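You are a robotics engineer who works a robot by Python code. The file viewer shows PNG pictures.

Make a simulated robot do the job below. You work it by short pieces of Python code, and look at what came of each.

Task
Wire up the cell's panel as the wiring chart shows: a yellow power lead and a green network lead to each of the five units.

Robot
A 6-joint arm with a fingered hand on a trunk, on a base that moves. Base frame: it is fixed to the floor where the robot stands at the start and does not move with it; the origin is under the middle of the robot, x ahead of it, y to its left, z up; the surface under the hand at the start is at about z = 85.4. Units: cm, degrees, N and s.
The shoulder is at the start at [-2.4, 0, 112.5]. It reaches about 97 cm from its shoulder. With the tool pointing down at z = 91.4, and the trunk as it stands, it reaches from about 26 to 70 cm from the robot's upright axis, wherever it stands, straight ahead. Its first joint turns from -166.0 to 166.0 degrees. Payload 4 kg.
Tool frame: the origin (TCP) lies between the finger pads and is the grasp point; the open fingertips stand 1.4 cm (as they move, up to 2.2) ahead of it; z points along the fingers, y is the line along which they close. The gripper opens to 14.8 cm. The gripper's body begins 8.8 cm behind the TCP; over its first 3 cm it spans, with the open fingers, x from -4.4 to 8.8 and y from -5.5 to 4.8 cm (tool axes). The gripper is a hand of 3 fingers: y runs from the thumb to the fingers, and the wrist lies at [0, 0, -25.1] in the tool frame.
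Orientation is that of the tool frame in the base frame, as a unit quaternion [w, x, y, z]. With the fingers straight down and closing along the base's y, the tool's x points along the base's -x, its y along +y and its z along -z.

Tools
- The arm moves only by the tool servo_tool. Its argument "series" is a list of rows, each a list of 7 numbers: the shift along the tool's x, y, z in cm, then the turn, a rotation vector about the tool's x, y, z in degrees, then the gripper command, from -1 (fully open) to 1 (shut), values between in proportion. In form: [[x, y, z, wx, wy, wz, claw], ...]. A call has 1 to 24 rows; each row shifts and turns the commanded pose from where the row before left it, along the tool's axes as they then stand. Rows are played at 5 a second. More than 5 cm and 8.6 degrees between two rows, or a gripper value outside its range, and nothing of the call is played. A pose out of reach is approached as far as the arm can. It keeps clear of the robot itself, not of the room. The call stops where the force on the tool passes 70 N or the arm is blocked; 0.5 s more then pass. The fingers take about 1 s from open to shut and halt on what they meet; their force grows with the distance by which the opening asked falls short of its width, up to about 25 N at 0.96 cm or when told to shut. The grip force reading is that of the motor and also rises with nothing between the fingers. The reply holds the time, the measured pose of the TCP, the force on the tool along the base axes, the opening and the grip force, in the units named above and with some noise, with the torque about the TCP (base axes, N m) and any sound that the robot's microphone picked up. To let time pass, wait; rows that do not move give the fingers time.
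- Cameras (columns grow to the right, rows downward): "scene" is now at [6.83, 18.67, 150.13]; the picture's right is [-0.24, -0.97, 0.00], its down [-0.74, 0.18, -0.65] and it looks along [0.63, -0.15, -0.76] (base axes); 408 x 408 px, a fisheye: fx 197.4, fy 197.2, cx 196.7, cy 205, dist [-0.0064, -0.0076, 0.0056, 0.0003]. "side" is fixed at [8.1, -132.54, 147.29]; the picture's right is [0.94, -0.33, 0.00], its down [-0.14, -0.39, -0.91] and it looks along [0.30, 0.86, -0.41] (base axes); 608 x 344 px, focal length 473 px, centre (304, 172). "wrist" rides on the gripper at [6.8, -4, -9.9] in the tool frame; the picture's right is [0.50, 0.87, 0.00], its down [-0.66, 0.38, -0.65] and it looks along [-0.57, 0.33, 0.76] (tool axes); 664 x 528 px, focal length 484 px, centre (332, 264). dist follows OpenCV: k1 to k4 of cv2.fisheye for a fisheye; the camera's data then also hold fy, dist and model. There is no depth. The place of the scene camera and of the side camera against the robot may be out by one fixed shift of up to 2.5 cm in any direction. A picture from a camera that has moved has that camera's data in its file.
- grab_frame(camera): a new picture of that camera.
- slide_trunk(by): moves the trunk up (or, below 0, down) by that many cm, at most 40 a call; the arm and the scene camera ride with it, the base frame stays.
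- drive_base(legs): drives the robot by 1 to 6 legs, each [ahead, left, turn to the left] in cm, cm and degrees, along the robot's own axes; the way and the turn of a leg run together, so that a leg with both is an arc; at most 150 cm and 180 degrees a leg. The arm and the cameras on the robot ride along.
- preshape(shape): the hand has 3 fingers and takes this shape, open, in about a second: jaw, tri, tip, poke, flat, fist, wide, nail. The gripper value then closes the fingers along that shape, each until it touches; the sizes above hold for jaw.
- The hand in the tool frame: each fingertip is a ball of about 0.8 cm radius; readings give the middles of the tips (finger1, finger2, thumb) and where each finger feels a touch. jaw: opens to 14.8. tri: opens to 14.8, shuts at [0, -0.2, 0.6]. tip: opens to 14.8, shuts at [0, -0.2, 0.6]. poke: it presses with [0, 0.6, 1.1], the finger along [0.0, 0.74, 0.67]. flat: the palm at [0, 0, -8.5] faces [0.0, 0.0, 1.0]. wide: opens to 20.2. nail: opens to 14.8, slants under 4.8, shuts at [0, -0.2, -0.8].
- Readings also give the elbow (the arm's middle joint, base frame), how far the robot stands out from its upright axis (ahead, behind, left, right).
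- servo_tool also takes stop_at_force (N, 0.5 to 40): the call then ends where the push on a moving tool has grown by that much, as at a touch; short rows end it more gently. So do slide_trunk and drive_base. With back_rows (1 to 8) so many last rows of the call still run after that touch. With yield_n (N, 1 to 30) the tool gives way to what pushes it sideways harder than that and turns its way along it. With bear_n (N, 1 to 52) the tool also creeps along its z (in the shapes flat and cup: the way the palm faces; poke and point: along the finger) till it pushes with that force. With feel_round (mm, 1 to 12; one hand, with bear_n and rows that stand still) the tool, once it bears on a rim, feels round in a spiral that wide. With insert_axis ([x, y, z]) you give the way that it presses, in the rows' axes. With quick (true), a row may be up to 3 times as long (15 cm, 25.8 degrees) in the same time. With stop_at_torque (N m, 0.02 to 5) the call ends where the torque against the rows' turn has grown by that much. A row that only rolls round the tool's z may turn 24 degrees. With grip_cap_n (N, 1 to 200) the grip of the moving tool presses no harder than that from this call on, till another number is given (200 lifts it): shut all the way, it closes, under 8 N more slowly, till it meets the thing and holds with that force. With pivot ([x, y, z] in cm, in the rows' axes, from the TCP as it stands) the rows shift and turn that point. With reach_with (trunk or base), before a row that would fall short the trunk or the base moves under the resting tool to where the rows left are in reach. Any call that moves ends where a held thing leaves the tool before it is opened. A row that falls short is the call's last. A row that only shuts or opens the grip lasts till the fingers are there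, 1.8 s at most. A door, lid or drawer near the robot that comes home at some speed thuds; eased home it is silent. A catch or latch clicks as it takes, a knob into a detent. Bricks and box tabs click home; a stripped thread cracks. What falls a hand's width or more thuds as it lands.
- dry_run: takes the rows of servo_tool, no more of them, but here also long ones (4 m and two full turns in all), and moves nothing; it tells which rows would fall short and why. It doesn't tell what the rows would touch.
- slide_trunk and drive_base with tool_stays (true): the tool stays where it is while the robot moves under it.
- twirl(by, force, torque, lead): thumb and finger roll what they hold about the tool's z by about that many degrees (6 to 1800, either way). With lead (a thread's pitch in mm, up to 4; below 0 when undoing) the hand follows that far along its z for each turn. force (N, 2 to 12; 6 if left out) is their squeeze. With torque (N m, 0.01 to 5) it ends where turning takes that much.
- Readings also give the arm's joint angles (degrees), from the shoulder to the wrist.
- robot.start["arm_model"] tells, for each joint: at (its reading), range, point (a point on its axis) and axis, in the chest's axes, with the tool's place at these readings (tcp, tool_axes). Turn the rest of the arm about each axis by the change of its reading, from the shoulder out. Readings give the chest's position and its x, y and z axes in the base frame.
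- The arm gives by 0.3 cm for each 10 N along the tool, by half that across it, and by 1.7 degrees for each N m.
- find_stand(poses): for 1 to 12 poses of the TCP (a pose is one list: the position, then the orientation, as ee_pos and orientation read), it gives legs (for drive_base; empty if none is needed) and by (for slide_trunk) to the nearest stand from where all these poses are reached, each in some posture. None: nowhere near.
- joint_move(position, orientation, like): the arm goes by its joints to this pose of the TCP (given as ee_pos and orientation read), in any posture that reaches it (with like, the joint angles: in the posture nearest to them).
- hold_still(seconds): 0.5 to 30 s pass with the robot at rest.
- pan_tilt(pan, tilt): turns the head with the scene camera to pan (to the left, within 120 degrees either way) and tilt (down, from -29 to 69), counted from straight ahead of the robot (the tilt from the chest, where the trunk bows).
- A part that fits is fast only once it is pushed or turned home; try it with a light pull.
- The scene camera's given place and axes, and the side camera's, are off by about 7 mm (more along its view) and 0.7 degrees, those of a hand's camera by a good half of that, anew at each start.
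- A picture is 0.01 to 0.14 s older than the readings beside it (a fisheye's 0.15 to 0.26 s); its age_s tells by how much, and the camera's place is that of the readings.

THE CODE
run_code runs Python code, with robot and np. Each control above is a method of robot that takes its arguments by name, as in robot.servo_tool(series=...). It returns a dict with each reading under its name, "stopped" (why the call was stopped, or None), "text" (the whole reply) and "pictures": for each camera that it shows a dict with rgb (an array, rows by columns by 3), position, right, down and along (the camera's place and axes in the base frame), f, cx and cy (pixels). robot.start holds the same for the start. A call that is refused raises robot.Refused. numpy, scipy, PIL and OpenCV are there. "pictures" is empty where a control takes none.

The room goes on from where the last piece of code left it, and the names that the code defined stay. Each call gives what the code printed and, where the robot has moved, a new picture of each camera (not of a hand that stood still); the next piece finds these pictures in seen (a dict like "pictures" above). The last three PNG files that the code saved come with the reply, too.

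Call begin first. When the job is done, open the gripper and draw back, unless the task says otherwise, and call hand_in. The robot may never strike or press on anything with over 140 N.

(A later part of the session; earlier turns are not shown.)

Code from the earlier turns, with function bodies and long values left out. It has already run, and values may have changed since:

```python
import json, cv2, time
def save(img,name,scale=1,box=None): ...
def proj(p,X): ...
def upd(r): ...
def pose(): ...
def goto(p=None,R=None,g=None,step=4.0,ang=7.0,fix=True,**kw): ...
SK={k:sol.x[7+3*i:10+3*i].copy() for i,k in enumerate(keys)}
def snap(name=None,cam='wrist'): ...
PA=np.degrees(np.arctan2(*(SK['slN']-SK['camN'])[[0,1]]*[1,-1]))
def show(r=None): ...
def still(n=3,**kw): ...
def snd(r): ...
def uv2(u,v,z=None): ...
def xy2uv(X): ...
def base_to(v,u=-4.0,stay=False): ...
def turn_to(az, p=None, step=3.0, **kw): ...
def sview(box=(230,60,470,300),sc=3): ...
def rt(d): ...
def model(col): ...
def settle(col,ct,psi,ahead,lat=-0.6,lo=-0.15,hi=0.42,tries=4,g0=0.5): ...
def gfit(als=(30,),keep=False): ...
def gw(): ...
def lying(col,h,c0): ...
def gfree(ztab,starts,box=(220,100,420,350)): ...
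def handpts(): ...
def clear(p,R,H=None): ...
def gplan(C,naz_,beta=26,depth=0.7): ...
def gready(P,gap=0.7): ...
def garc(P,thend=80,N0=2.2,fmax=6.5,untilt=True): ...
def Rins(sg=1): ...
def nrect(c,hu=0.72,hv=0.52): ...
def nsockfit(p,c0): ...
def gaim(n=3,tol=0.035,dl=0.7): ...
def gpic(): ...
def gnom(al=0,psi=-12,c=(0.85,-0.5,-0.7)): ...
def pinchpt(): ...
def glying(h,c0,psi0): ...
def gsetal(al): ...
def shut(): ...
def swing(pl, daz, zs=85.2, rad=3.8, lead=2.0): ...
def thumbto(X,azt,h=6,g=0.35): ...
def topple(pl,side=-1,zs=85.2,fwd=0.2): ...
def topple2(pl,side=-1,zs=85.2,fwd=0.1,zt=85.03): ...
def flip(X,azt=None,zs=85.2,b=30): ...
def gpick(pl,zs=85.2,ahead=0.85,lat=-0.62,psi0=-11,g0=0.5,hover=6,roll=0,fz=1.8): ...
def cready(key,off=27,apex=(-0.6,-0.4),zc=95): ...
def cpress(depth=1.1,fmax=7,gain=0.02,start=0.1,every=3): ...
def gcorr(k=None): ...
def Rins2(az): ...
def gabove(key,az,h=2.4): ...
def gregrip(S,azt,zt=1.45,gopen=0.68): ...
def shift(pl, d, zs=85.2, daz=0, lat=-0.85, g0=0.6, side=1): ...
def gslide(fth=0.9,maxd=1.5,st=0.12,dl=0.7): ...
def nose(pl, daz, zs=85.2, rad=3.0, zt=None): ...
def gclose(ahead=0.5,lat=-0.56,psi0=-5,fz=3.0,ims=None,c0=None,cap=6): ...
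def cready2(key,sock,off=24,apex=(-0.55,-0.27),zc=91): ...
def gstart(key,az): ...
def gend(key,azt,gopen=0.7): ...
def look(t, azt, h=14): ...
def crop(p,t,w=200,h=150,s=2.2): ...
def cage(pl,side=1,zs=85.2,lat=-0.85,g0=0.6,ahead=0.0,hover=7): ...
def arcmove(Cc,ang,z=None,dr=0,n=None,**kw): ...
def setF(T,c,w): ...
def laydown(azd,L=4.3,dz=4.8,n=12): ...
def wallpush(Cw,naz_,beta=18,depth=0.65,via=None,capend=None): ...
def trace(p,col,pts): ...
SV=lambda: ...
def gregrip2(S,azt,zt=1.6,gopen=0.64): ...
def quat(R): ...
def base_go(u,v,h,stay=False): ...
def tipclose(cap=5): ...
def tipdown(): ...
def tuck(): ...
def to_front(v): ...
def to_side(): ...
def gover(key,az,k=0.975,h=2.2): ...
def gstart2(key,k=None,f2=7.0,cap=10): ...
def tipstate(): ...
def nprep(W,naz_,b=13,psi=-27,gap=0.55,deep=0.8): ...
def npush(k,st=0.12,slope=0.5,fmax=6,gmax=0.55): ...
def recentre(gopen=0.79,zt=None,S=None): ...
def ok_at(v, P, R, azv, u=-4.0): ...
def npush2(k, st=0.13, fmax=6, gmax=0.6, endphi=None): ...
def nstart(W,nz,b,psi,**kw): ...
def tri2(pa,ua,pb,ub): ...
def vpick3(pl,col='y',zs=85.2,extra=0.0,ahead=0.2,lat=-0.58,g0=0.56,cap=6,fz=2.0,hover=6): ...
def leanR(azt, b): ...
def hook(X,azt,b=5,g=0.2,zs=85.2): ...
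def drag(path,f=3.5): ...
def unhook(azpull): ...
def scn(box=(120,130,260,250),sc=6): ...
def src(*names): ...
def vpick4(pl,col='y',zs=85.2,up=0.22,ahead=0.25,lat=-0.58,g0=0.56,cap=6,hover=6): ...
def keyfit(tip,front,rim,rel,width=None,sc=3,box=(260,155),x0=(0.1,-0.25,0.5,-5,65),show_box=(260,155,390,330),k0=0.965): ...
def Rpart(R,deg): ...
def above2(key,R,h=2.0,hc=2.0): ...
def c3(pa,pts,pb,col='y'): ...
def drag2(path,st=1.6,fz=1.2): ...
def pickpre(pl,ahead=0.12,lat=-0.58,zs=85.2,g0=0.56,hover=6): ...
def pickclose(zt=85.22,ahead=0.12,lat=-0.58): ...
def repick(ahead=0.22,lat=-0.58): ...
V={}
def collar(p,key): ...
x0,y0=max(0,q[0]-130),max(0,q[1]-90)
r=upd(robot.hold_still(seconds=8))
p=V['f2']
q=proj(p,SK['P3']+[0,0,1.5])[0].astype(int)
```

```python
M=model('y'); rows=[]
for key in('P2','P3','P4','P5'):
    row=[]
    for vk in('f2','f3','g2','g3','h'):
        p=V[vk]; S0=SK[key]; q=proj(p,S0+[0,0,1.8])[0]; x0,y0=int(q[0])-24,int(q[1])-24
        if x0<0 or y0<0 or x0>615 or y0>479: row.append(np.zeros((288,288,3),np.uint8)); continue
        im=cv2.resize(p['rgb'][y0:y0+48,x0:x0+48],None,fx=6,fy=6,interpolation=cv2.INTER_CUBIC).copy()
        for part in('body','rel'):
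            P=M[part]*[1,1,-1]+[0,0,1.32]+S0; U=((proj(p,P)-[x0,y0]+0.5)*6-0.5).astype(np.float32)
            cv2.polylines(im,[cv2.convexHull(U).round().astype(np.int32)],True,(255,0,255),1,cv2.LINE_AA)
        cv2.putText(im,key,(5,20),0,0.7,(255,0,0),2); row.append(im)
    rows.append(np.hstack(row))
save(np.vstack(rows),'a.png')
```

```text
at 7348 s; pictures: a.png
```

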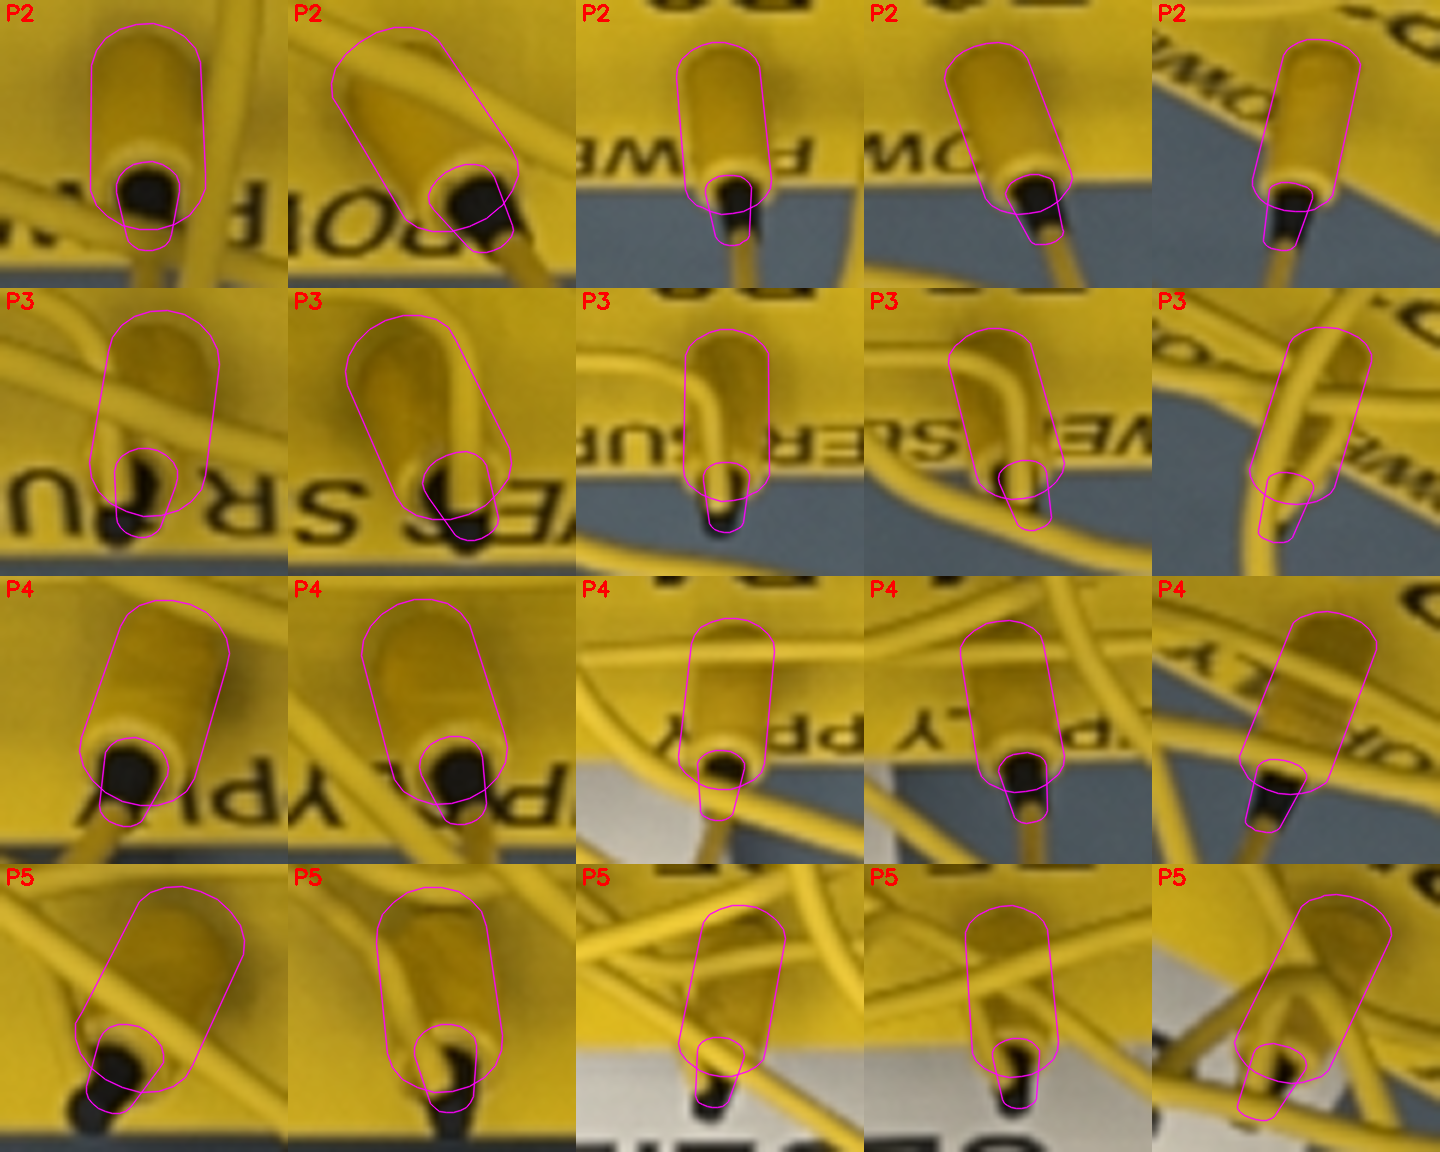

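```python
picks={'P5':dict(f2=(90,248),f3=(164,264),g2=(134,242),g3=(151,239)),'P3':dict(f2=(118,236),f3=(178,246),g2=(143,232))}
for key,d_ in picks.items():
    A_=np.zeros((3,3)); b_=np.zeros(3)
    for vk,(x,y) in d_.items():
        p=V[vk]; q=proj(p,SK[key]+[0,0,1.8])[0]; u_=np.array([int(q[0])-24,int(q[1])-24])+(np.array([x,y])+0.5)/6-0.5
        d=p['along']+p['right']*(u_[0]-p['cx'])/p['f']+p['down']*(u_[1]-p['cy'])/p['f']; d/=np.linalg.norm(d); M_=np.eye(3)-np.outer(d,d); A_+=M_; b_+=M_@p['position']
    X=np.linalg.solve(A_,b_); print(key,'collar end %.2f (seated 3.54)'%(X[2]-88.76),np.round(xy2uv(X)-xy2uv(SK[key]),2),np.round(xy2uv(SK[key]),2))
```

```text
P5 collar end 3.71 (seated 3.54) [ 0.14 -0.07] [ 61.09 -26.75]
P3 collar end 3.61 (seated 3.54) [ 0.03 -0.15] [ 61.1  -17.94]
at 7348 s; pictures: none, as the robot has not moved
```

Request:
hand_in()

```text
Handed in.
```

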